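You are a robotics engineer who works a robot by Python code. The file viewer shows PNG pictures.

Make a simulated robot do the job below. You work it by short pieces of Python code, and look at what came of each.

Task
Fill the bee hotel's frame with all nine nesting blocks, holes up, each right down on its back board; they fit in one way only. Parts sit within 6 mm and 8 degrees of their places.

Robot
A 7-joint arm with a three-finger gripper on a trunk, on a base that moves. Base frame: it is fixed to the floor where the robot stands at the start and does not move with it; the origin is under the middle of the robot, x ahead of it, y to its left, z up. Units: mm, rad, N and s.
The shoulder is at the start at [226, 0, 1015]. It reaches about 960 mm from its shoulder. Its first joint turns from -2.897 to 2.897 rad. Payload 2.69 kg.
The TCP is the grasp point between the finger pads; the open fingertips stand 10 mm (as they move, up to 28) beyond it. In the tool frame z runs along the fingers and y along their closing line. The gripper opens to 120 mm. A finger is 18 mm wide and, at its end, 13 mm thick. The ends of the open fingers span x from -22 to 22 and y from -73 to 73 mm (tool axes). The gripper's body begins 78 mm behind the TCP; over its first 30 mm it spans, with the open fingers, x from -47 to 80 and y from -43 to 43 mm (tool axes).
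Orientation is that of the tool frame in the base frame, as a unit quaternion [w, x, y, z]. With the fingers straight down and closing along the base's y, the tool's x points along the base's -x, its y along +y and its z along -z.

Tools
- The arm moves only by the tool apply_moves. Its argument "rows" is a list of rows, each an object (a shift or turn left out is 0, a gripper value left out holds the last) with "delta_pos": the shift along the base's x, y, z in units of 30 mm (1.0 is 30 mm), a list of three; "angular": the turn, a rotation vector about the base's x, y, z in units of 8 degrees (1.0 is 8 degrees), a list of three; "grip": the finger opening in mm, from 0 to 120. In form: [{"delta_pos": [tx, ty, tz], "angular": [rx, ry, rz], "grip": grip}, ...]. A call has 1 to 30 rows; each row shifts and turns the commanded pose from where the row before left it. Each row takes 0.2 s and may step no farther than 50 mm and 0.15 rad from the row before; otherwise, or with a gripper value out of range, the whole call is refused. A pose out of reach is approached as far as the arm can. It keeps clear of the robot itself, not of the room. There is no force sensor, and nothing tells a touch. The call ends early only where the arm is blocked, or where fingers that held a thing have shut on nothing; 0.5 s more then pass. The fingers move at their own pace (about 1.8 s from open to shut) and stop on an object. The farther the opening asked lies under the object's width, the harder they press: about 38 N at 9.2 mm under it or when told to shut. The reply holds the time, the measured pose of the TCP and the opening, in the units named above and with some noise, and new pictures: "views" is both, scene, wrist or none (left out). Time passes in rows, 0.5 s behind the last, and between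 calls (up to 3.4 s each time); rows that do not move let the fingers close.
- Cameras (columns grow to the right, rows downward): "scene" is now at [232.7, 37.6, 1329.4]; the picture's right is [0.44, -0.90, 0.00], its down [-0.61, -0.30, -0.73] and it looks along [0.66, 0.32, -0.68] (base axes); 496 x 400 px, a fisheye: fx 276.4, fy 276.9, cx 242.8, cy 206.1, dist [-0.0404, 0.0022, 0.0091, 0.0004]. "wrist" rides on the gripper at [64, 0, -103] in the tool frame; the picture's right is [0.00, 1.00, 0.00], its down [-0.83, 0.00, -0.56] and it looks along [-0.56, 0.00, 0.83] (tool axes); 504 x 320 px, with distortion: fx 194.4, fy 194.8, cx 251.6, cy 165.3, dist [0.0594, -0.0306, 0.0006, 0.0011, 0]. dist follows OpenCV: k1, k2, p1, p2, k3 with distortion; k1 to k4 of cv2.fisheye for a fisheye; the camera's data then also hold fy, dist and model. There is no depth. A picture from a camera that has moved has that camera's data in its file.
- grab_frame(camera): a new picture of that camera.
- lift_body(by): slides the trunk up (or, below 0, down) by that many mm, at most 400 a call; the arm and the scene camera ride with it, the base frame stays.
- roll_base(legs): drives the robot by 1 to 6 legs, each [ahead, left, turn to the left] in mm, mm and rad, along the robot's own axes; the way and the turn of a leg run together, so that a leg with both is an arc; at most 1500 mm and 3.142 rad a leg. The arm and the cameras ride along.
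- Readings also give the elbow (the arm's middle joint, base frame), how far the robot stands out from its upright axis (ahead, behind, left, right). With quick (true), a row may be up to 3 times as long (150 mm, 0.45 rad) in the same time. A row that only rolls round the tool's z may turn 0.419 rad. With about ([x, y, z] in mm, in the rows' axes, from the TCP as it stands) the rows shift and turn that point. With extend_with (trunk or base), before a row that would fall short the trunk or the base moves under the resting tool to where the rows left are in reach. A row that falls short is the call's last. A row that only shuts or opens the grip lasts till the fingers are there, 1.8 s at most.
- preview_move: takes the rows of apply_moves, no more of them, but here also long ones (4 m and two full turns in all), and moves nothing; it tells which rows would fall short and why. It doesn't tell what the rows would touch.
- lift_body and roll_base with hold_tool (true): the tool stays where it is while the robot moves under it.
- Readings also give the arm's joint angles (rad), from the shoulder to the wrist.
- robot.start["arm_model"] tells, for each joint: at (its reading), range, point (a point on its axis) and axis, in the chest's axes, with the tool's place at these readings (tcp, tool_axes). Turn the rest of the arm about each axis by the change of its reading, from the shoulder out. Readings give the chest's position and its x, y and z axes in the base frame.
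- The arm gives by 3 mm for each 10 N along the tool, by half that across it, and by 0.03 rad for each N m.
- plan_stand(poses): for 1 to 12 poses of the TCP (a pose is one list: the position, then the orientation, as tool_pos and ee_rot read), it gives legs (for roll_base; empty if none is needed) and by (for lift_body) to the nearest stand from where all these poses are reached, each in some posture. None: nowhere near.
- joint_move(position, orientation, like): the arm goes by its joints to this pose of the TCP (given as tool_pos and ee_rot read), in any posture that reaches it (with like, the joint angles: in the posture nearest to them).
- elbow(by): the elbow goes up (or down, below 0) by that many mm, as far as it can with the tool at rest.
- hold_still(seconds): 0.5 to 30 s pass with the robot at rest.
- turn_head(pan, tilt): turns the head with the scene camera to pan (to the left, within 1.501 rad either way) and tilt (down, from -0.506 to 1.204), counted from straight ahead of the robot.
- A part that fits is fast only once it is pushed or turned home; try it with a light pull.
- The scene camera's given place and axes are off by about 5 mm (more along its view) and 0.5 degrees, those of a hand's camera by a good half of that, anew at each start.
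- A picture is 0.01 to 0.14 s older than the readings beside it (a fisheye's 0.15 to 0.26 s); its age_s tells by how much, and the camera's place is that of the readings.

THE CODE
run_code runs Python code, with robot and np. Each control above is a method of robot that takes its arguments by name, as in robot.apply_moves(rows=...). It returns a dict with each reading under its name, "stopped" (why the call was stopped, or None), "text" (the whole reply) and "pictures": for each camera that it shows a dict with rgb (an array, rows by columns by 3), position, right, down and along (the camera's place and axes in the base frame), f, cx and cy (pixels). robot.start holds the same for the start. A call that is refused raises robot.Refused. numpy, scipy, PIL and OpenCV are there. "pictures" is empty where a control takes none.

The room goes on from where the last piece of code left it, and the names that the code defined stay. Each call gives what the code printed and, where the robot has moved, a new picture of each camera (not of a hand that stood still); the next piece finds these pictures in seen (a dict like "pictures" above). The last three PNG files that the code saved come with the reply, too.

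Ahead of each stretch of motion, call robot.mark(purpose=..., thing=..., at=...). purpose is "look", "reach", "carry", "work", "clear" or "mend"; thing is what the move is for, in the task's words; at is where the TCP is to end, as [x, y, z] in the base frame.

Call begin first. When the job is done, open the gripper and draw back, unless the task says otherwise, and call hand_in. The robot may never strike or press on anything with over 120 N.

Request:
begin()

```text
The code runs in /workdir/runs/start0.
clock: 0.0
tool_pos: [330.6, 297.4, 1124.9]
ee_rot: [-0.001, 0.0, 1.0, 0.001]
gripper_width: 120.3
joint angles: [-0.084, 2.018, -0.845, 1.93, -0.831, 1.988, -0.791]
elbow: [535.4, 51.1, 1192.0]
trunk travel left (down, up): [-592.0, 21.0]
robot x, y, heading: [-1.8, -3.0, 0.001]
stands out: [613.0, 306.0, 380.0, 306.0]
chest position: [125.4, -0.2, 1014.8]
chest axes: [[1.0, 0.0, 0.0], [0.0, 1.0, 0.0], [0.0, 0.0, 1.0]]
head pan, tilt: [0.456, 0.752]
at 0 s; pictures: scene, wrist
```

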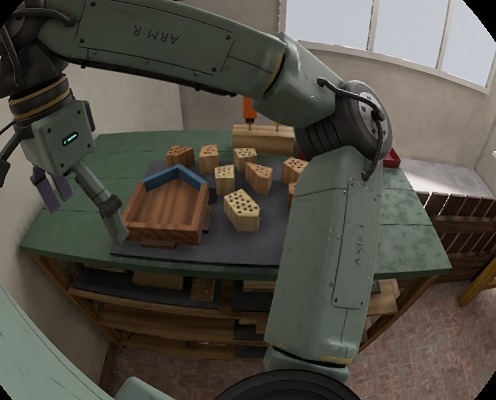

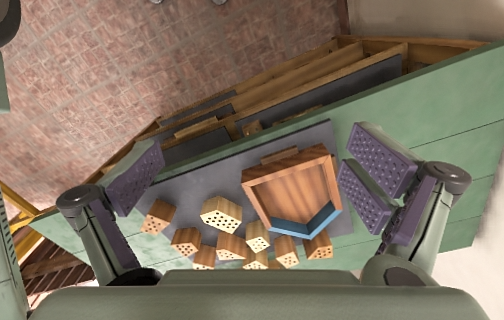

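```python
import cv2, json
from PIL import Image
s=robot.start
for k,v in s.items():
    if k not in('pictures',): print(k, v)
for c,p in s['pictures'].items():
    print(c,{k:(v if k!='rgb' else v.shape) for k,v in p.items()})
def up(im,name,box=None,sc=3):
    if box: im=im[box[1]:box[3],box[0]:box[2]]
    Image.fromarray(cv2.resize(im,None,fx=sc,fy=sc,interpolation=cv2.INTER_CUBIC)).save(name)
up(s['pictures']['scene']['rgb'],'a.png',(100,110,330,280),5)
up(s['pictures']['wrist']['rgb'],'b.png',(120,110,370,280),5)
```

```text
stopped None
text clock: 0.0
tool_pos: [330.6, 297.4, 1124.9]
ee_rot: [-0.001, 0.0, 1.0, 0.001]
gripper_width: 120.3
joint angles: [-0.084, 2.018, -0.845, 1.93, -0.831, 1.988, -0.791]
elbow: [535.4, 51.1, 1192.0]
trunk travel left (down, up): [-592.0, 21.0]
robot x, y, heading: [-1.8, -3.0, 0.001]
stands out: [613.0, 306.0, 380.0, 306.0]
chest position: [125.4, -0.2, 1014.8]
chest axes: [[1.0, 0.0, 0.0], [0.0, 1.0, 0.0], [0.0, 0.0, 1.0]]
head pan, tilt: [0.456, 0.752]
clock 0.0
tool_pos [330.6, 297.4, 1124.9]
ee_rot [-0.001, 0.0, 1.0, 0.001]
gripper_width 120.3
joint angles [-0.084, 2.018, -0.845, 1.93, -0.831, 1.988, -0.791]
elbow [535.4, 51.1, 1192.0]
trunk travel left (down, up) [-592.0, 21.0]
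robot x, y, heading [-1.8, -3.0, 0.001]
stands out [613.0, 306.0, 380.0, 306.0]
chest position [125.4, -0.2, 1014.8]
chest axes [[1.0, 0.0, 0.0], [0.0, 1.0, 0.0], [0.0, 0.0, 1.0]]
head pan, tilt [0.456, 0.752]
arm_model {'at': [-0.0836, 2.0183, -0.84509, 1.93051, -0.83147, 1.98845, -0.79151], 'range': [[-2.86234, 2.86234], [-1.15192, 2.16421], [-2.56563, 2.56563], [0.03491, 2.56563], [-2.86234, 2.86234], [-2.00713, 2.00713], [-3.00197, 3.00197]], 'point': [[100.0, 0.0, 100.0], [100.0, 0.0, 0.0], [197.0, 8.1, 46.7], [411.1, 52.5, 176.9], [362.4, 138.7, 245.6], [205.2, 297.5, 345.4], [205.1, 297.7, 275.4]], 'axis': [[0.0, 0.0, -1.0], [0.0834, -0.9965, 0.0], [0.8984, 0.0752, 0.4327], [-0.2671, -0.6884, 0.6743], [-0.6425, 0.6487, 0.4078], [-0.7107, -0.7035, -0.0005], [-0.0013, 0.002, -1.0]], 'slides': [False, False, False, False, False, False, False], 'tcp': [204.9, 298.0, 110.0], 'tool_axes': [[-1.0, -0.001, 0.0013], [-0.001, 1.0, 0.002], [-0.0013, 0.002, -1.0]]}
scene {'position': array([ 232.7,   37.6, 1329.4]), 'right': array([ 0.4401, -0.8979,  0.    ]), 'down': array([-0.6134, -0.3006, -0.7304]), 'along': array([ 0.6558,  0.3214, -0.6831]), 'f': 276.4, 'cx': 242.8, 'cy': 206.1, 'fy': 276.9, 'dist': array([-0.0404,  0.0022,  0.0091,  0.0004]), 'model': 'fisheye', 'age_s': 0.211, 'rgb': (400, 496, 3)}
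wrist {'position': array([ 266.9,  298.3, 1230.5]), 'right': array([-0.0032,  1.    ,  0.0019]), 'down': array([0.8313, 0.0017, 0.5558]), 'along': array([ 0.5558,  0.0034, -0.8313]), 'f': 194.4, 'cx': 251.6, 'cy': 165.3, 'fy': 194.8, 'dist': array([ 0.0594, -0.0306,  0.0006,  0.0011,  0.    ]), 'model': 'radial', 'age_s': 0.094, 'rgb': (320, 504, 3)}
at 0 s; pictures: a.png, b.png
```

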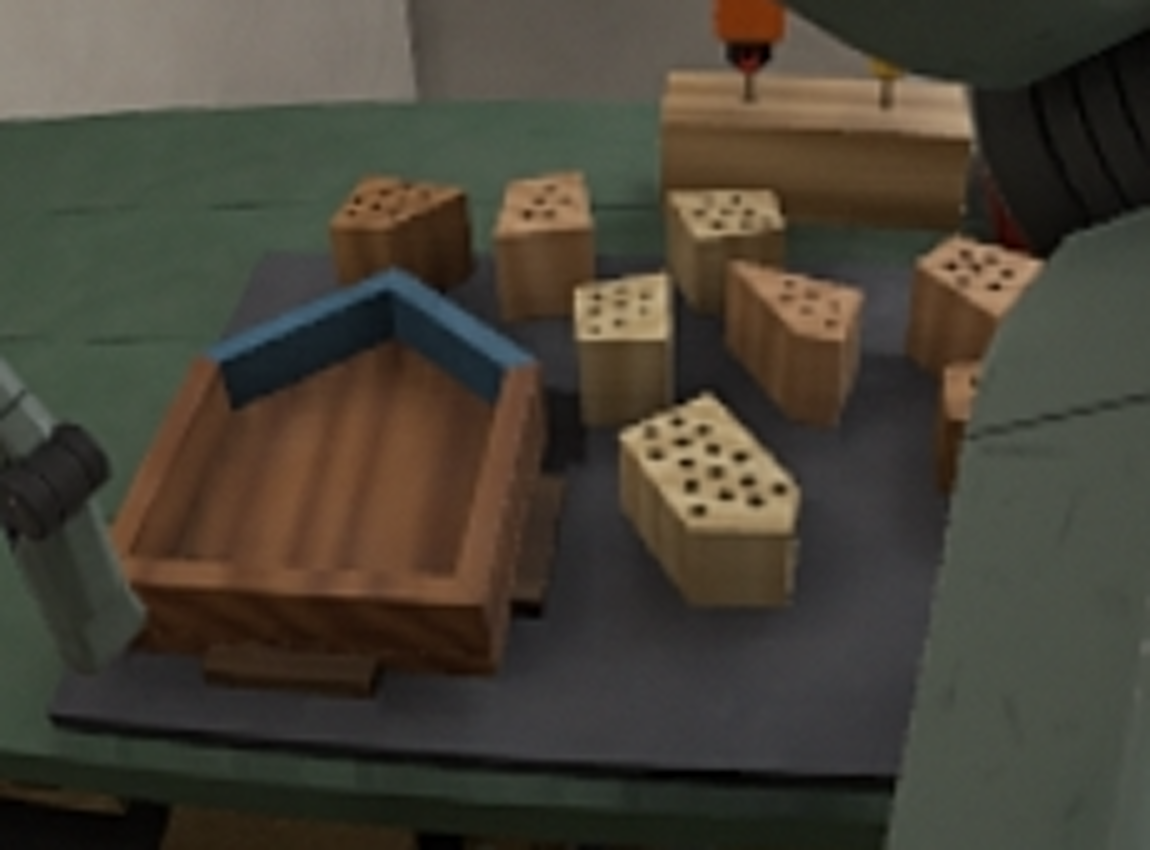

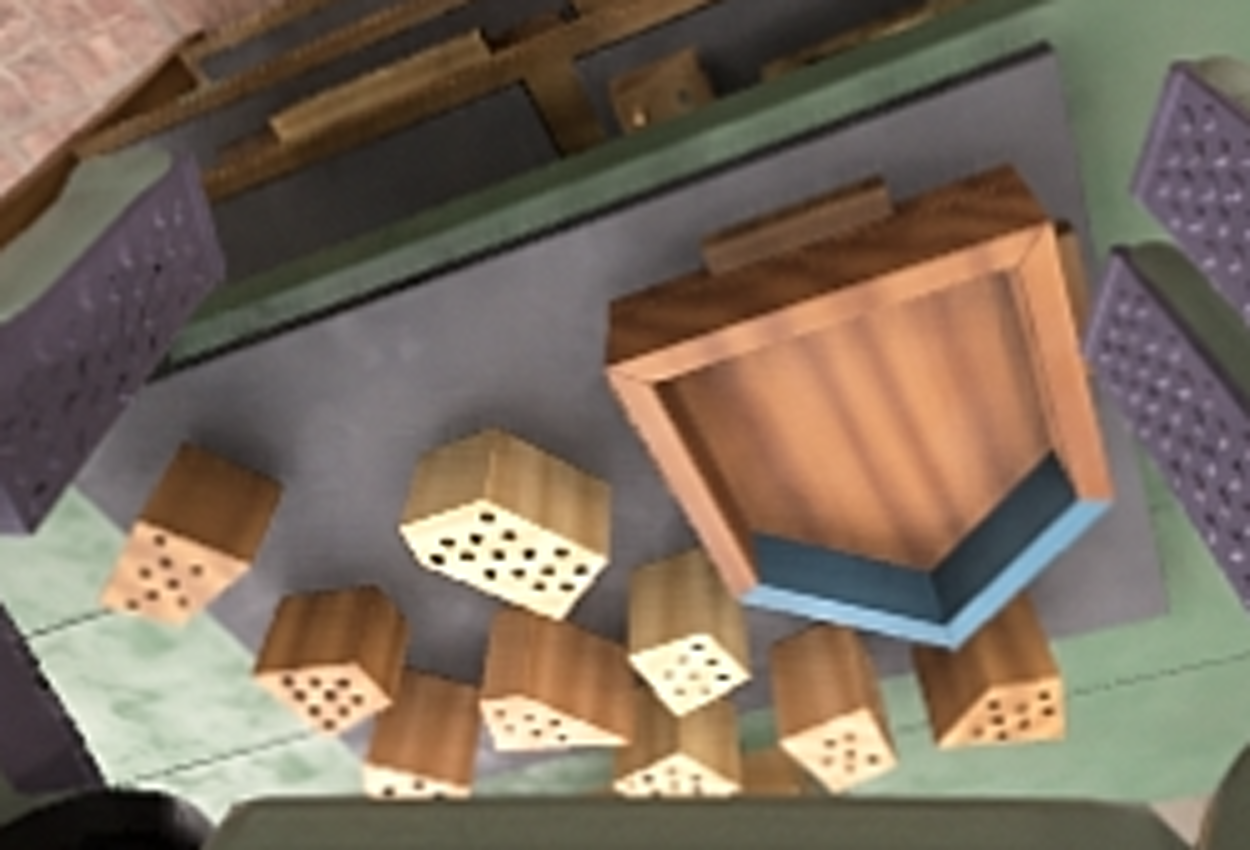

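```python
from scipy.spatial.transform import Rotation as Rot
from scipy.optimize import least_squares
def K(p): return np.array([[p['f'],0,p['cx']],[0,p['fy'],p['cy']],[0,0,1.]])
def Rm(p):
    R=np.array([p['right'],p['down'],p['along']],float)
    u,_,vt=np.linalg.svd(R); return u@vt
def rays(p,uv):
    uv=np.array(uv,float).reshape(-1,1,2)
    if p['model']=='fisheye': n=cv2.fisheye.undistortPoints(uv,K(p),np.array(p['dist'],float))
    else: n=cv2.undistortPointsIter(uv,K(p),np.array(p['dist'],float),None,None,(3,50,1e-9))
    n=n.reshape(-1,2); d=np.c_[n,np.ones(len(n))]@Rm(p)
    return d/np.linalg.norm(d,axis=1)[:,None]
def proj(p,X):
    X=np.array(X,float).reshape(-1,3); c=(X-p['position'])@Rm(p).T
    x=c[:,0]/c[:,2]; y=c[:,1]/c[:,2]; d=p['dist']
    if p['model']=='fisheye':
        r=np.hypot(x,y)+1e-12; t=np.arctan(r); td=t*(1+d[0]*t**2+d[1]*t**4+d[2]*t**6+d[3]*t**8)
        xd,yd=x*td/r,y*td/r
    else:
        r2=x*x+y*y; k=1+d[0]*r2+d[1]*r2**2+d[4]*r2**3
        xd=x*k+2*d[2]*x*y+d[3]*(r2+2*x*x); yd=y*k+d[2]*(r2+2*y*y)+2*d[3]*x*y
        xd=np.where(r2>3.0,1e3,xd)
    xd=np.where(c[:,2]<=0,1e3,xd)
    return np.c_[xd*p['f']+p['cx'],yd*p['fy']+p['cy']]
def onz(p,uv,z):
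    d=rays(p,uv); t=(z-p['position'][2])/d[:,2]; return p['position']+d*t[:,None]
def tri(obs):
    A=np.zeros((3,3));b=np.zeros(3)
    for p,uv in obs:
        d=rays(p,uv)[0]; M=np.eye(3)-np.outer(d,d); A+=M; b+=M@p['position']
    X=np.linalg.solve(A,b)
    return X,[np.round(proj(p,X)[0]-uv,1) for p,uv in obs]
S0=s['pictures']['scene'];W0=s['pictures']['wrist']
sa=lambda x,y:np.array([100+(x+.5)/5-.5,110+(y+.5)/5-.5])
wb=lambda x,y:np.array([120+(x+.5)/5-.5,110+(y+.5)/5-.5])
for n,a,b in [('peak',(393,267),(955,648)),('roofR',(538,365),(741,602)),('roofL',(200,357),(1111,501)),('frontR',(487,600),(608,372)),('frontRbot',(497,673),(609,304)),('innerpeak bot',(394,338),(932,570)),('big1',(709,392),(560,619)),('big2',(620,437),(609,560)),('big3',(686,531),(484,499)),('bigbot',(688,604),(496,428)),('mat',(52,715),(1052,53))]:
    print(n,tri([(S0,sa(*a)),(W0,wb(*b))]))
def ortho(p,z,x0,x1,y0,y1,sc=3):
    # image: up=+x, left=+y
    xs=x1-(np.arange(int((x1-x0)*sc))+.5)/sc; ys=y1-(np.arange(int((y1-y0)*sc))+.5)/sc
    Y,X=np.meshgrid(ys,xs); uv=proj(p,np.c_[X.ravel(),Y.ravel(),np.full(X.size,z)]).astype(np.float32)
    return cv2.remap(p['rgb'],uv[:,0].reshape(X.shape),uv[:,1].reshape(X.shape),cv2.INTER_CUBIC)
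```

```text
peak (array([681.18898874, 443.507662  , 935.13761094]), [array([-0. ,  0.8]), array([0.3, 0.9])])
roofR (array([655.5857223 , 338.81071797, 926.69412398]), [array([ 0. , -0.1]), array([-0. , -0.1])])
roofL (array([582.08080304, 494.02833768, 931.89909675]), [array([-0. ,  0.4]), array([0.2, 0.5])])
frontR (array([517.9127158 , 278.8170995 , 925.24225061]), [array([-0.1,  0.6]), array([0.1, 0.6])])
frontRbot (array([514.03632649, 277.58462832, 883.80504449]), [array([-0.2,  0.7]), array([0.1, 0.7])])
innerpeak bot (array([666.94054235, 438.50311673, 900.44765578]), [array([-0. ,  0.8]), array([0.2, 0.8])])
big1 (array([663.76959883, 252.55582814, 932.43671972]), [array([-0.1,  0.7]), array([0.1, 0.7])])
big2 (array([624.24386076, 276.60906643, 929.07157038]), [array([-0. ,  0.2]), array([0. , 0.2])])
big3 (array([583.61602022, 223.29754477, 930.45701074]), [array([-0. ,  0.3]), array([0. , 0.3])])
bigbot (array([582.41552749, 222.56939182, 887.17407912]), [array([-0.1,  0.4]), array([0. , 0.4])])
mat (array([400.14469536, 444.7694751 , 881.11443384]), [array([-0.1,  0.1]), array([-0. ,  0.2])])
at 0 s; pictures: none, as the robot has not moved
```

```python
def grid(im,x0,x1,y0,y1,sc,step=50):
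    im=im.copy()
    for x in range(int(np.ceil(x0/step)*step),int(x1),step):
        r=int((x1-x)*sc); cv2.line(im,(0,r),(12,r),(255,255,0),1); cv2.putText(im,str(x),(14,r+4),0,.45,(255,255,0),1)
    for y in range(int(np.ceil(y0/step)*step),int(y1),step):
        c=int((y1-y)*sc); cv2.line(im,(c,0),(c,12),(255,255,0),1); cv2.putText(im,str(y),(c-12,26),0,.45,(255,255,0),1)
    return im
B=(380,900,-20,600)
Image.fromarray(grid(ortho(S0,932,*B,2),*B,2)).save('a.png')
Image.fromarray(grid(ortho(W0,932,*B,2),*B,2)).save('b.png')
```

```text
at 0 s; pictures: a.png, b.png
```

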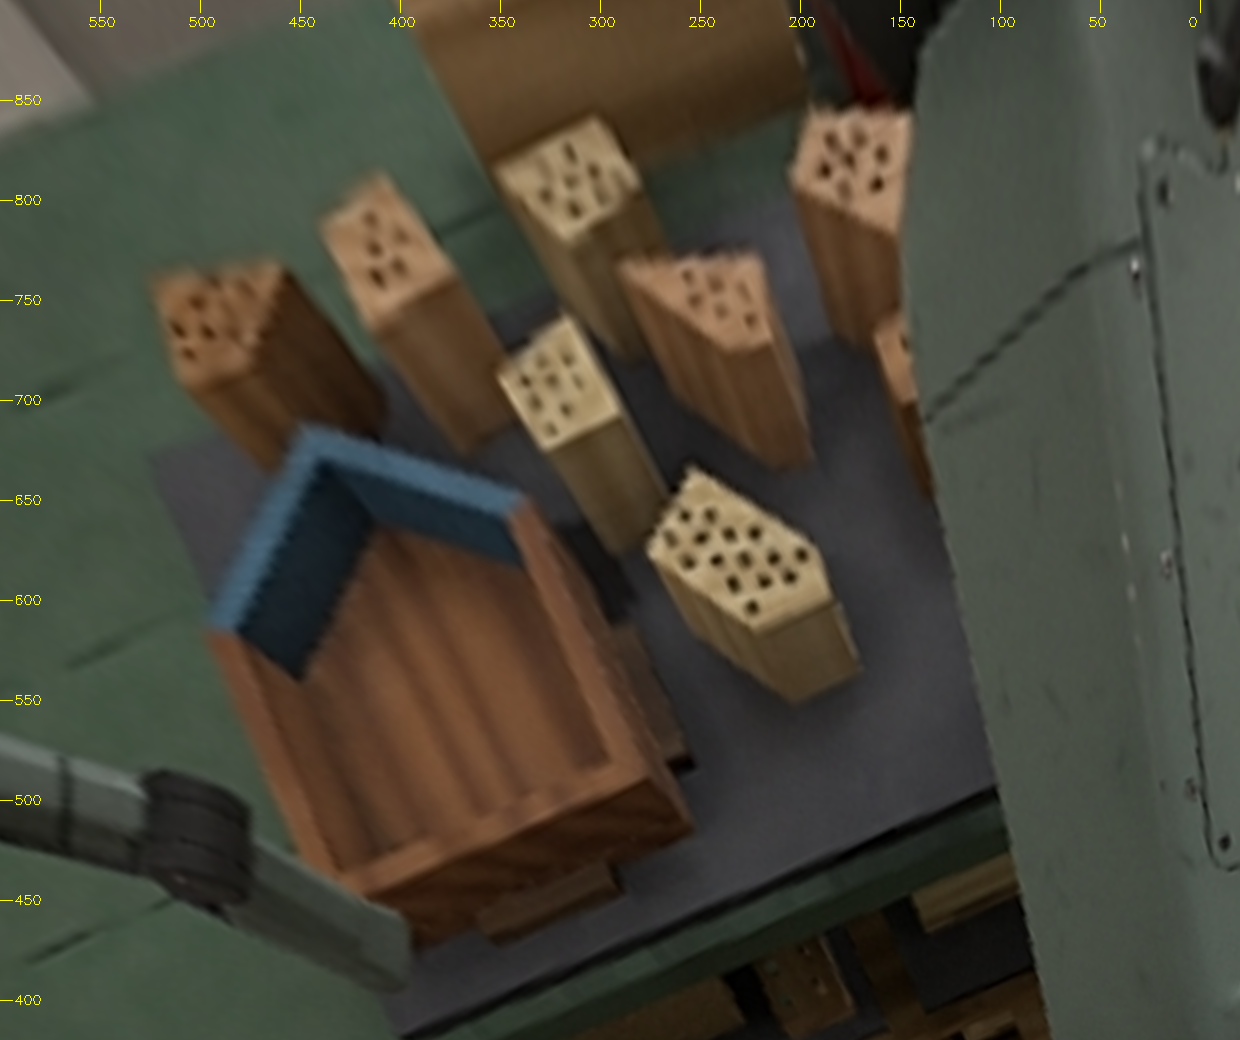

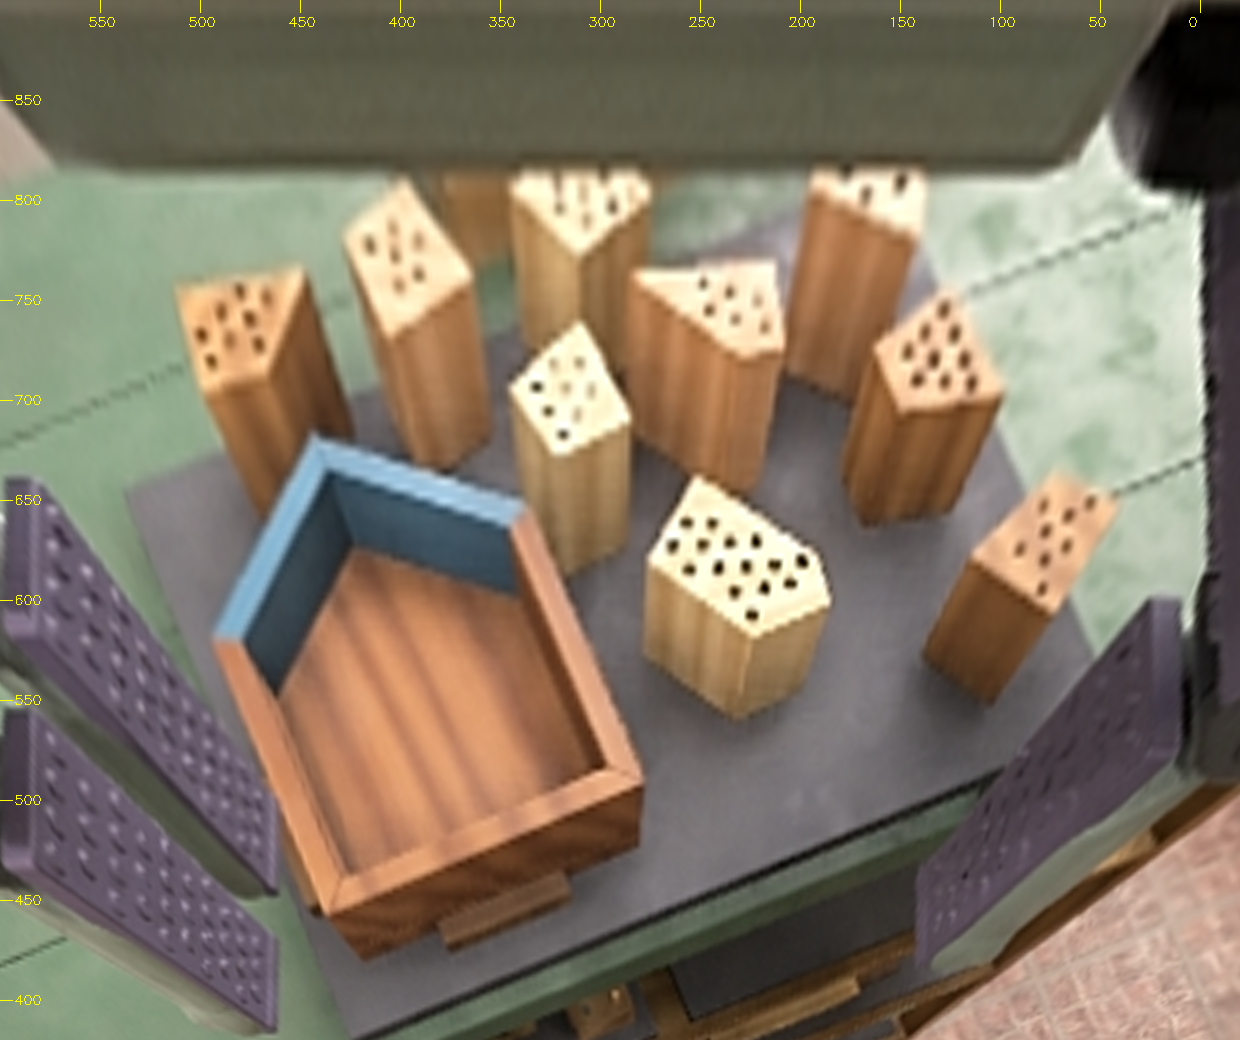

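```python
def grab(cam,n=6):
    ps=[]
    for i in range(n):
        r=robot.grab_frame(camera=cam); ps.append(r['pictures'][cam])
    p=dict(ps[-1]); 
    for k in('position','right','down','along'): p[k]=np.mean([q[k] for q in ps],0)
    p['sd']=np.std([q['position'] for q in ps],0)
    p['fl']=np.mean([q['rgb'].astype(np.float32) for q in ps],0); p['rgb']=np.clip(p['fl']+.5,0,255).astype(np.uint8)
    return p,r
S1,r=grab('scene',10);W1,r=grab('wrist',10)
print(r['text']); print(S1['position'],S1['sd'],W1['position'],W1['sd'],W1['along'],W1['right'])
up(S1['rgb'],'a.png',(150,135,320,240),8)
up(W1['rgb'],'b.png',(130,180,345,275),7)
```

```text
taken
[ 232.7   37.6 1329.4] [0.00000000e+00 7.10542736e-15 2.27373675e-13] [ 266.9  298.3 1230.5] [5.68434189e-14 5.68434189e-14 0.00000000e+00] [ 0.5558  0.0034 -0.8313] [-0.0032  1.      0.0019]
at 0 s; pictures: a.png, b.png
```

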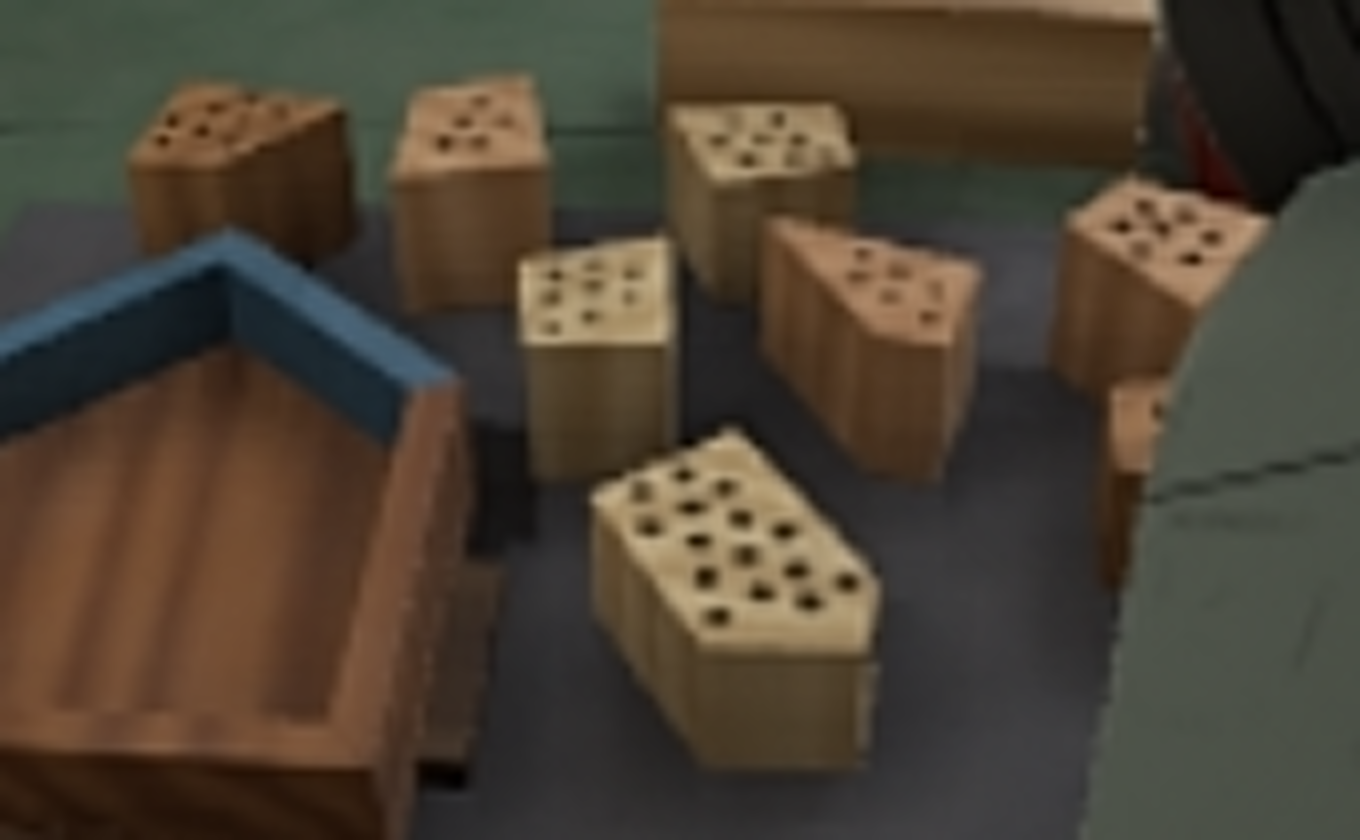

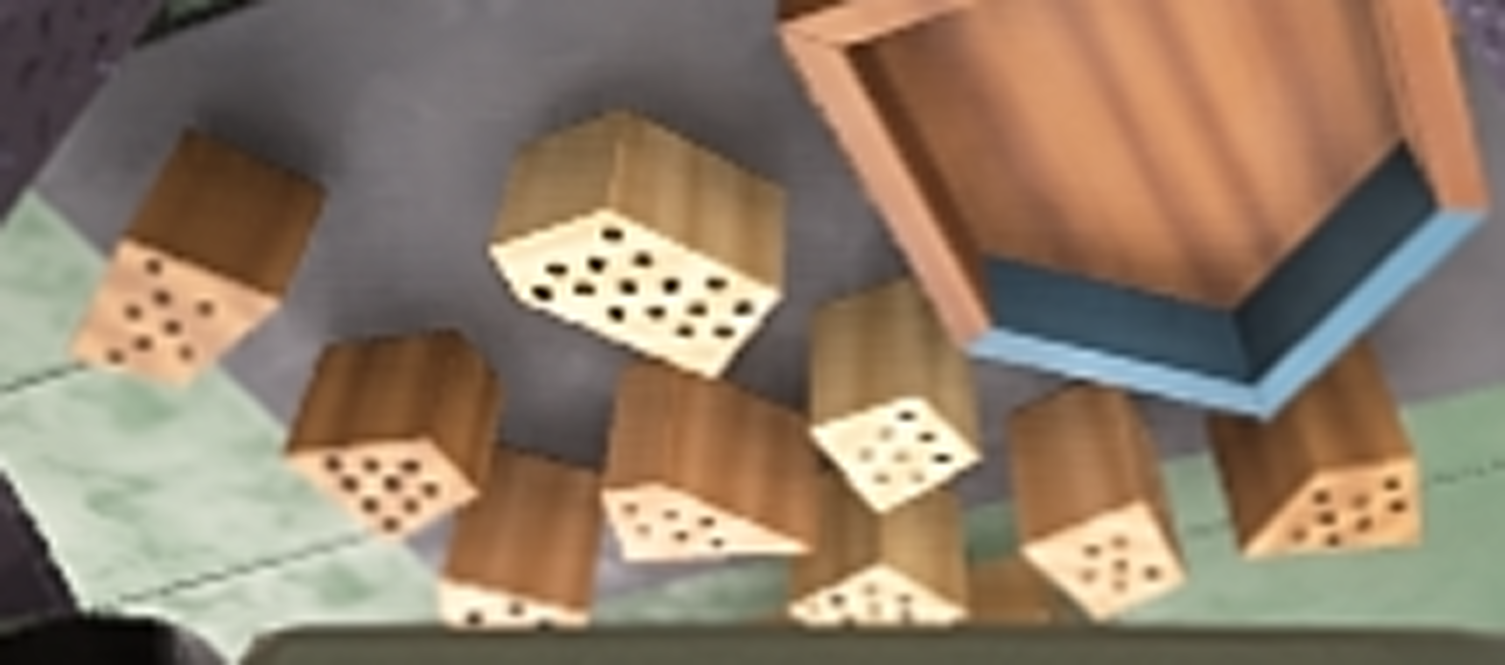

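```python
sa=lambda x,y:np.array([150+(x+.5)/8-.5,135+(y+.5)/8-.5])
wb=lambda x,y:np.array([130+(x+.5)/7-.5,180+(y+.5)/7-.5])
N=None
Wt=dict(A=[(608,208),(782,294),(714,380),(522,304),(489,247)],B=[(917,395),(982,458),(883,515),(808,432)],C=[(1322,466),(1417,459),(1420,542),(1244,556)],D=[(1143,502),(1186,578),(1102,620),(1020,549)],E=[(884,564),(968,611),N,(788,609)],F=[(655,484),(813,550),(626,560),(601,491)],G=[(440,578),(589,612),N,N],H=[(429,438),(479,493),(391,541),(286,455)],I=[(122,238),(281,299),(181,386),(72,356)])
Wb=dict(A=[(622,109),(784,189),N,N,(519,149)],B=[N,N,N,(817,311)],D=[N,N,N,(1010,413)],H=[(459,329),(501,379),N,(327,344)],I=[(189,127),(327,187),N,N],G=[N,(602,472),N,N])
St=dict(A=[(699,651),(591,497),(732,427),(881,583),(870,653)],B=[(524,344),(518,259),(667,237),(667,344)],C=[(220,165),(130,160),(180,84),(347,102)],D=[(391,178),(415,89),(532,75),(550,163)],E=[(714,182),(665,104),(836,103),(857,166)],F=[(862,334),(765,214),(983,263),(949,345)],G=[(1195,304),(1065,222),(1133,177),(1277,220)],H=[(1113,468),(1112,385),N,N])
Sb=dict(A=[(702,769),(594,609),N,N,(862,769)],B=[(533,480),N,N,N],D=[(408,310),N,N,N],E=[(722,305),N,N,N],F=[(860,470),(763,345),N,(939,480)],G=[N,(1050,360),N,N],C=[N,N,N,(358,240)])
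names=list('ABCDEFGHI')
obs=[]
for D_,cam,f,top in((Wt,0,wb,1),(Wb,0,wb,0),(St,1,sa,1),(Sb,1,sa,0)):
    for n,l in D_.items():
        for i,q in enumerate(l):
            if q: obs.append((cam,n,i,top,f(*q)))
def adj(p,d):
    q=dict(p); R=Rm(p); Rn=Rot.from_rotvec(d[3:6]).as_matrix().T@R
    q['position']=p['position']+np.array(d[:3])@R; q['right'],q['down'],q['along']=Rn; return q
def unpack(x):
    P={};k=13
    for n in names:
        m=len(Wt[n]); P[n]=(x[k],x[k+1:k+1+2*m].reshape(m,2)); k+=1+2*m
    return x[:6],x[6:12],x[12],P
x0=[0]*12+[885]
for n in names:
    x0.append(935)
    for i in range(len(Wt[n])):
        x0+=list((onz(W1,wb(*Wt[n][i]),935) if Wt[n][i] else onz(S1,sa(*St[n][i]),935))[0,:2])
def res(x):
    a,b,z0,P=unpack(x); C=[adj(W1,a),adj(S1,b)]
    r=[(proj(C[c],[*P[n][1][i],P[n][0] if t else z0])[0]-uv)/.35 for c,n,i,t,uv in obs]
    return np.r_[np.ravel(r),a[:3]/2,a[3:]/.004,b[:3]/4,b[3:]/.007]
o=least_squares(res,x0,x_scale='jac');a,b,z0,P=unpack(o.x)
np.set_printoptions(precision=2,suppress=True,linewidth=170)
print(a[:3],np.degrees(a[3:]),b[:3],np.degrees(b[3:]),z0,np.sqrt(np.mean(o.fun**2)))
def desc(V):
    e=np.roll(V,-1,0)-V; L=np.linalg.norm(e,axis=1); u=e/L[:,None]
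    ang=np.degrees(np.arccos(np.sum(-np.roll(u,1,0)*u,1))); ar=.5*np.sum(V[:,0]*np.roll(V[:,1],-1)-V[:,1]*np.roll(V[:,0],-1))
    return L,ang,round(ar)
for n in names: print(n,round(P[n][0]-z0,1),P[n][1].mean(0),*desc(P[n][1]))
print(sum(desc(P[n][1])[2] for n in names))
up(W1['rgb'],'b.png',(235,135,350,245),10)
up(S1['rgb'],'a.png',(115,155,220,255),10)
```

```text
[-0.26 -1.05  0.32] [-0.22  0.15  0.08] [ 0.3  -4.51 -0.18] [-0.6  -0.01  0.26] 884.4693279980387 0.8025514743102036
A 44.8 [620.75 225.66] [67.02 49.4  73.66 26.52 42.94] [118.41  98.19  85.74 138.46  99.19] -4184
B 51.5 [697.92 316.3 ] [43.55 47.64 54.83 42.08] [94.37 99.47 75.27 90.89] -2177
C 55.8 [723.37 478.38] [32.83 49.52 64.05 54.25] [122.64  92.15  84.44  60.77] -2328
D 55.0 [760.8  398.13] [53.65 40.66 58.74 50.91] [ 80.19 108.09  83.21  88.51] -2531
E 49.7 [802.25 307.38] [48.99 58.04 38.67 47.33] [97.67 72.39 95.04 94.91] -2267
F 53.6 [737.09 235.92] [69.29 71.5  42.83 23.74] [125.58  43.16  93.12  98.14] -2198
G 57.6 [799.82 167.37] [56.2  36.2  49.47 57.99] [ 74.48  97.27 106.54  81.71] -2428
H 46.7 [722.  134.3] [35.12 46.38 60.46 52.2 ] [100.75 109.06  78.02  72.17] -2272
I 48.7 [630.41  76.89] [50.16 60.15 35.03 64.17] [ 85.03  80.55 107.    87.42] -2611
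-22996
at 0 s; pictures: b.png, a.png
```

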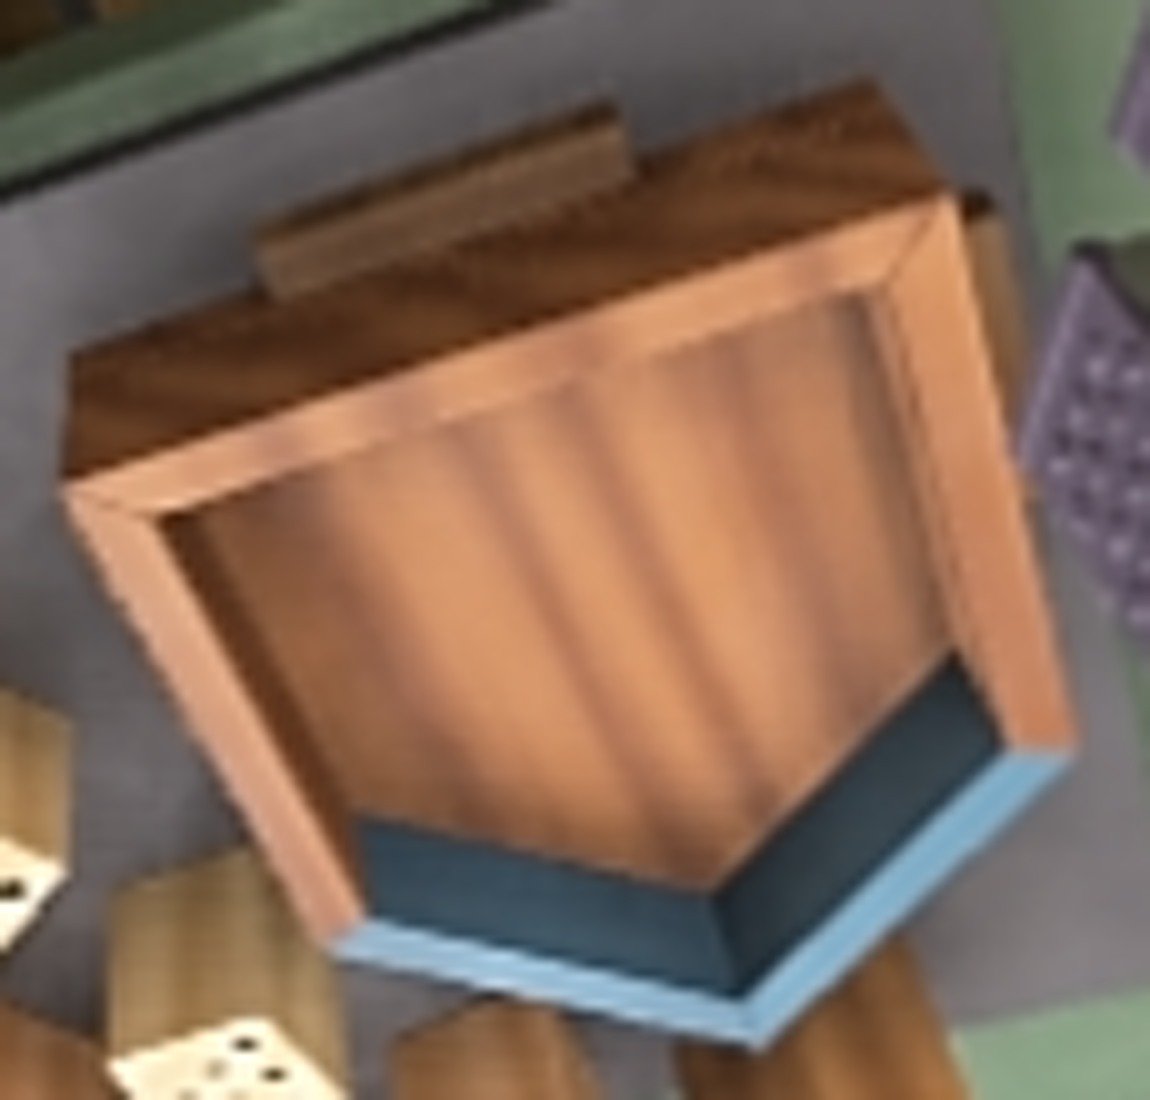

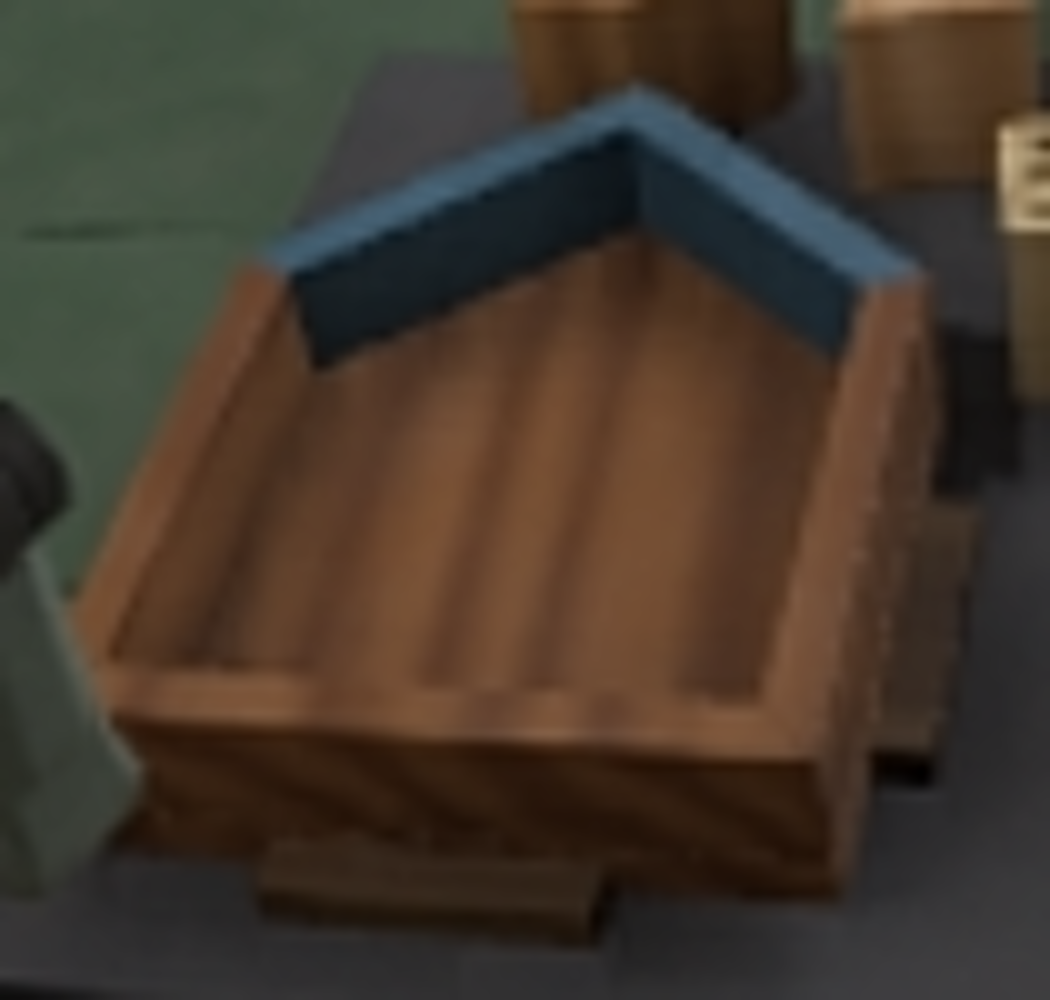

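```python
sa2=lambda x,y:np.array([115+(x+.5)/10-.5,155+(y+.5)/10-.5])
wb2=lambda x,y:np.array([235+(x+.5)/10-.5,135+(y+.5)/10-.5])
fobs=[]
def addf(cam,f,kind,l):
    for i,q in enumerate(l):
        if q: fobs.append((cam,kind,i,f(*q)))
addf(0,wb2,'it',[(156,517),(366,917),(742,1001),(1008,749),(881,287)])
addf(0,wb2,'ot',[(57,490),(324,950),(762,1052),(1078,756),(954,190)])
addf(0,wb2,'ib',[N,(354,813),(710,893),(955,648),N]); addf(0,wb2,'ob',[(70,354),N,N,N,(869,78)])
addf(1,sa2,'it',[(762,700),(862,290),(626,130),(289,278),(105,662)])
addf(1,sa2,'ot',[(815,757),(925,272),(635,83),(252,258),N])
addf(1,sa2,'ib',[N,N,(641,228),(317,372),N]); addf(1,sa2,'ob',[(838,903),N,N,N,(150,852)])
def R2(t): return np.array([[np.cos(t),-np.sin(t)],[np.sin(t),np.cos(t)]])
def area(V): return .5*np.sum(V[:,0]*np.roll(V[:,1],-1)-V[:,1]*np.roll(V[:,0],-1))
def offs(V,d):
    e=np.roll(V,-1,0)-V; u=e/np.linalg.norm(e,axis=1)[:,None]; n=np.c_[u[:,1],-u[:,0]]*np.sign(area(V))
    m=np.roll(n,1,0); return V+d*(n+m)/(1+np.sum(n*m,1))[:,None]
def frame_poly(f):
    x,y,t,w,h,hp,th=f[:7]
    L=np.array([[0,-w/2],[h,-w/2],[hp,0],[h,w/2],[0,w/2]]); V=L@R2(t).T+[x,y]
    return V,offs(V,th)
def fpt(f,z0,kind,i):
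    I,O=frame_poly(f); V=I if kind[0]=='i' else O
    return [*V[i],f[7] if kind[1]=='t' else (f[8] if kind[0]=='i' else z0)]
def res2(x):
    f=x[-9:]; a,b,z0,P=unpack(x); C=[adj(W1,a),adj(S1,b)]
    return np.r_[res(x),np.ravel([(proj(C[c],fpt(f,z0,k,i))[0]-uv)/.3 for c,k,i,uv in fobs])]
o2=least_squares(res2,np.r_[o.x,490,360,.4,145,130,190,12,928,893],x_scale='jac');a,b,z0,P=unpack(o2.x);F=o2.x[-9:]
print(a[:3],np.degrees(a[3:]),b[:3],np.degrees(b[3:]),z0,np.sqrt(np.mean(o2.fun**2)))
print(F,desc(frame_poly(F)[0]))
for n in names: print(n,round(P[n][0]-z0,1),P[n][1].mean(0),*desc(P[n][1]))
print(sum(desc(P[n][1])[2] for n in names), sum(desc(P[n][1])[0].sum() for n in names))
im=np.full((1100,1300,3),255,np.uint8)
T=lambda V:np.c_[(540-V[:,1])*2.5,(880-V[:,0])*2.5]
for n,V in [(n,P[n][1]) for n in names]+[('fr',frame_poly(F)[0])]:
    q=T(V); cv2.polylines(im,[q.astype(np.int32)],True,(0,0,0),1,cv2.LINE_AA); cv2.putText(im,n,tuple(q.mean(0).astype(int)),0,.8,(255,0,0),2)
    L,an,_=desc(V)
    for i in range(len(V)):
        cv2.putText(im,'%d:%.0f'%(i,an[i]),tuple((q[i]-[20,0]).astype(int)),0,.45,(0,0,255),1); cv2.putText(im,'%.0f'%L[i],tuple(((q[i]+q[(i+1)%len(V)])/2).astype(int)),0,.45,(0,128,0),1)
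Image.fromarray(im).save('a.png')
```

```text
[-1.19 -2.04  2.04] [ 0.21  0.04 -0.04] [ -3.29 -11.09  -4.76] [-1.68  0.04  0.32] 883.6210444714155 1.2454053022209128
[484.74 360.88   0.4  143.58 127.2  187.96  13.22 932.26 900.8 ] (array([127.2 ,  94.05,  94.05, 127.2 , 143.58]), array([ 90.  , 130.24,  99.52, 130.24,  90.  ]), 22626)
A 45.7 [613.51 225.34] [66.   48.55 72.41 25.92 42.76] [118.68  97.39  86.7  138.36  98.87] -4061
B 52.1 [688.72 314.74] [42.35 47.03 53.05 42.03] [93.91 99.36 75.81 90.92] -2097
C 57.1 [711.52 473.37] [32.2  47.92 62.56 53.24] [122.98  91.54  85.49  59.99] -2214
D 55.2 [749.89 395.1 ] [52.09 40.04 56.61 50.61] [ 79.59 108.09  83.86  88.46] -2423
E 49.5 [791.43 305.48] [47.98 57.72 37.05 46.88] [97.76 71.62 95.4  95.23] -2179
F 53.6 [728.1  235.18] [67.79 70.64 42.01 23.6 ] [125.94  43.2   92.65  98.21] -2130
G 56.8 [791.1  166.95] [54.99 36.12 49.16 56.88] [ 76.53  95.48 107.71  80.28] -2367
H 46.2 [714.61 134.72] [34.41 45.38 59.39 51.56] [101.03 108.79  78.6   71.57] -2192
I 48.4 [624.88  77.56] [49.68 59.24 34.7  63.16] [ 85.33  80.14 107.46  87.07] -2544
-22207 1823.720155018442
at 0 s; pictures: a.png
```

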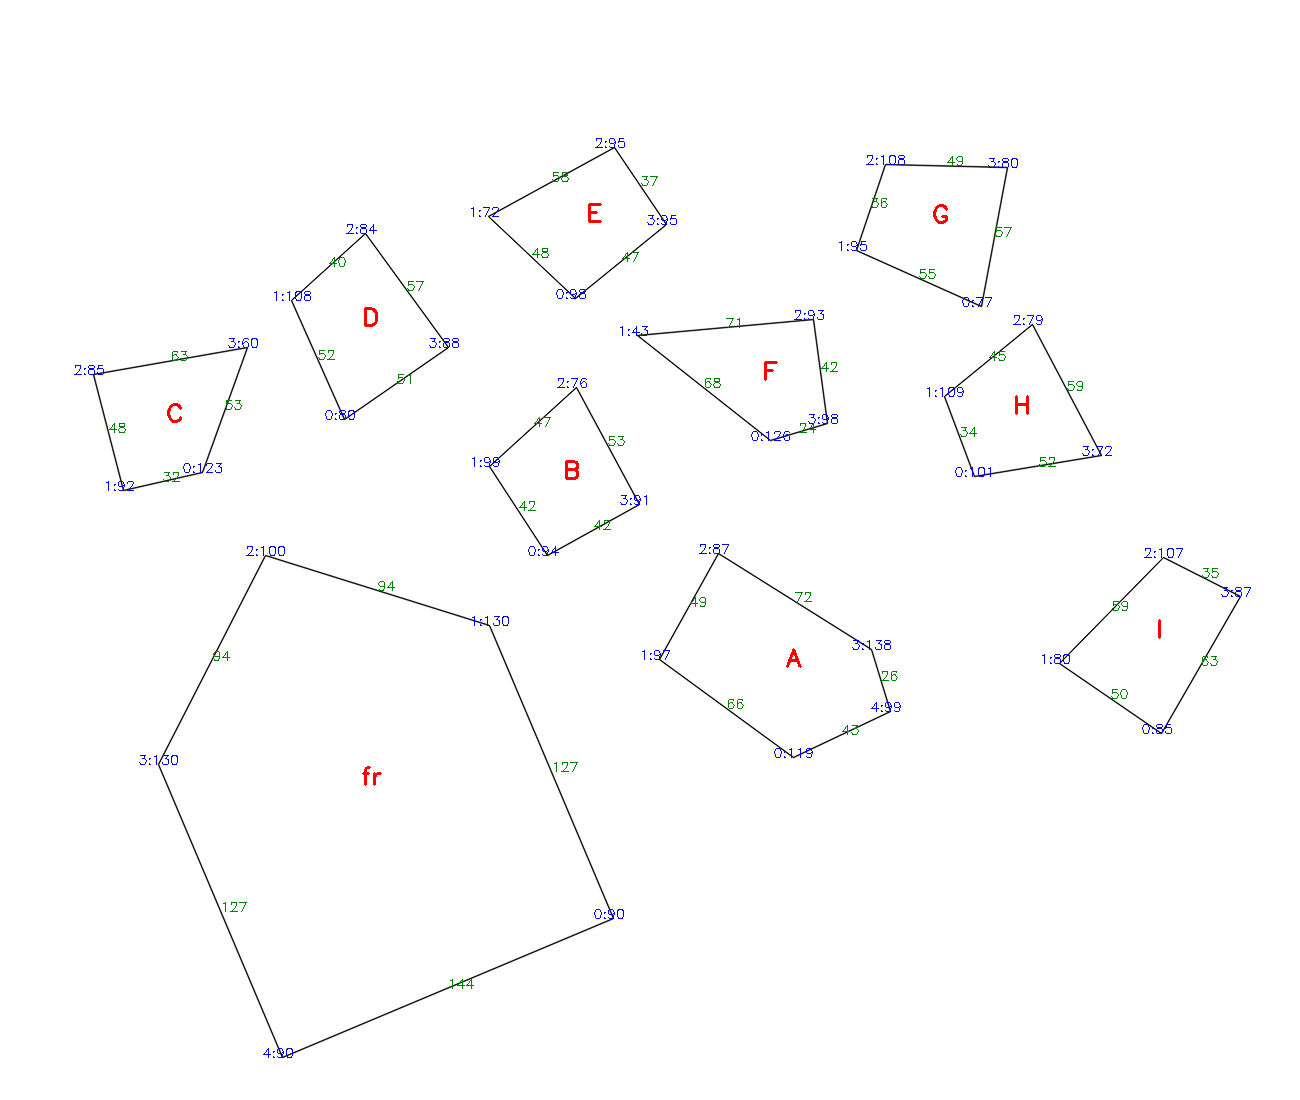

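```python
def frame_poly(f):
    V=np.array(f[:10]).reshape(5,2); return V,offs(V,f[10])
def fpt(f,z0,kind,i):
    I,O=frame_poly(f); V=I if kind[0]=='i' else O
    return [*V[i],f[11] if kind[1]=='t' else (f[12] if kind[0]=='i' else z0)]
def res2(x):
    f=x[-13:]; a,b,z0,P=unpack(x); C=[adj(W1,a),adj(S1,b)]
    return np.r_[res(x),np.ravel([(proj(C[c],fpt(f,z0,k,i))[0]-uv)/.3 for c,k,i,uv in fobs])]
o2=least_squares(res2,np.r_[o.x,513,295,630,344,658,434,574,477,457,427,12,928,893],x_scale='jac');a,b,z0,P=unpack(o2.x);F=o2.x[-13:]
print(a[:3],np.degrees(a[3:]),b[:3],np.degrees(b[3:]),z0,np.sqrt(np.mean(o2.fun**2)))
print(F,desc(frame_poly(F)[0]))
for n in names: print(n,round(P[n][0]-z0,1),P[n][1].mean(0),*desc(P[n][1]))
print(sum(desc(P[n][1])[2] for n in names), sum(desc(P[n][1])[0].sum() for n in names))
import importlib
for m in('shapely','numba','matplotlib','skimage','torch'):
    print(m,importlib.util.find_spec(m) is not None)
import os;print(os.cpu_count())
```

```text
[-1.07 -1.81  1.87] [0.21 0.2  0.04] [-3.02 -9.89 -4.44] [-1.54 -0.01  0.43] 882.4238063145713 1.2344564958869
[513.67 295.92 631.6  345.29 660.27 436.34 576.36 479.09 458.33 428.82  13.34 931.06 899.36] (array([127.84,  95.45,  94.17, 128.29, 143.96]), array([ 89.89, 130.19,  99.52, 129.93,  90.46]), 22920)
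A 45.8 [614.88 226.26] [66.35 48.72 72.78 26.01 42.85] [118.69  97.42  86.63 138.36  98.9 ] -4094
B 52.3 [690.69 315.99] [42.61 47.17 53.37 42.15] [93.99 99.31 75.85 90.85] -2117
C 57.4 [714.16 475.57] [32.42 48.28 62.95 53.48] [122.72  91.83  85.21  60.25] -2243
D 55.4 [752.45 396.8 ] [52.46 40.18 57.04 50.78] [ 79.74 107.97  83.92  88.38] -2450
E 49.6 [793.9  306.72] [48.33 57.93 37.35 47.03] [97.77 71.6  95.45 95.18] -2203
F 53.7 [729.99 236.11] [68.23 70.95 42.22 23.66] [125.98  43.12  92.83  98.06] -2149
G 56.8 [793.05 167.59] [55.3  36.35 49.36 57.1 ] [ 76.47  95.49 107.57  80.47] -2390
H 46.3 [716.04 135.44] [34.57 45.37 59.63 51.51] [101.2  108.74  78.54  71.52] -2199
I 48.6 [625.75  78.28] [49.8  59.2  34.75 63.11] [ 85.2   80.2  107.33  87.26] -2548
-22393 1831.332878294684
shapely False
numba False
matplotlib False
skimage False
torch False
2
at 0 s; pictures: none, as the robot has not moved
```

```python
C=[adj(W1,a),adj(S1,b)]
for c,k,i,uv in fobs: print(c,k,i,proj(C[c],fpt(F,z0,k,i))[0]-uv)
a1,b1,z01,P1=unpack(o.x);C1=[adj(W1,a1),adj(S1,b1)]
for k in('it','ot','ib','ob'):
    for i in range(5):
        l=[(C1[c],uv) for c,kk,ii,uv in fobs if kk==k and ii==i]
        if len(l)==2: print(k,i,tri(l))
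```

```text
0 it 0 [-0.56  0.33]
0 it 1 [0.   0.23]
0 it 2 [0.22 0.15]
0 it 3 [0.23 0.22]
0 it 4 [ 0.42 -0.19]
0 ot 0 [0.39 0.18]
0 ot 1 [-0.33  0.05]
0 ot 2 [-0.03 -0.6 ]
0 ot 3 [ 0.19 -0.25]
0 ot 4 [-0.71  1.17]
0 ib 1 [ 0.01 -0.08]
0 ib 2 [0.15 0.07]
0 ib 3 [ 0.32 -0.13]
0 ob 0 [ 0.04 -0.46]
0 ob 4 [-0.59 -0.21]
1 it 0 [-0.33  0.06]
1 it 1 [-0.06 -0.15]
1 it 2 [-0.19 -0.22]
1 it 3 [ 0.39 -0.02]
1 it 4 [1.61 0.27]
1 ot 0 [-0.28 -0.25]
1 ot 1 [-0.34  0.08]
1 ot 2 [0.49 0.45]
1 ot 3 [0.06 0.34]
1 ib 2 [ 0.16 -0.32]
1 ib 3 [0.51 0.22]
1 ob 0 [0.52 0.2 ]
1 ob 4 [-3.29 -0.09]
it 0 (array([523.52, 297.55, 925.2 ]), [array([0. , 0.3]), array([-0.1,  0.3])])
it 1 (array([640.45, 346.56, 929.42]), [array([0., 0.]), array([-0.,  0.])])
it 2 (array([670.52, 439.04, 929.08]), [array([-0. , -0.1]), array([-0., -0.])])
it 3 (array([584.63, 482.75, 928.87]), [array([0. , 0.1]), array([-0. ,  0.1])])
it 4 (array([461.87, 429.3 , 932.78]), [array([0., 0.]), array([-0.,  0.])])
ot 0 (array([513.62, 277.77, 928.26]), [array([0. , 0.2]), array([-0. ,  0.2])])
ot 1 (array([653.77, 337.41, 928.24]), [array([0., 0.]), array([-0.,  0.])])
ot 2 (array([683.22, 444.66, 934.05]), [array([-0., -0.]), array([-0., -0.])])
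ot 3 (array([587.29, 498.66, 928.21]), [array([0. , 0.1]), array([-0. ,  0.1])])
ib 2 (array([668.73, 438.42, 898.6 ]), [array([-0., -0.]), array([ 0., -0.])])
ib 3 (array([583.64, 481.36, 899.21]), [array([0.1, 0.2]), array([-0. ,  0.2])])
ob 0 (array([512.88, 278.61, 882.44]), [array([0. , 0.1]), array([-0. ,  0.1])])
ob 4 (array([463.35, 451.66, 852.24]), [array([0., 1.]), array([-0.3,  0.8])])
at 0 s; pictures: none, as the robot has not moved
```

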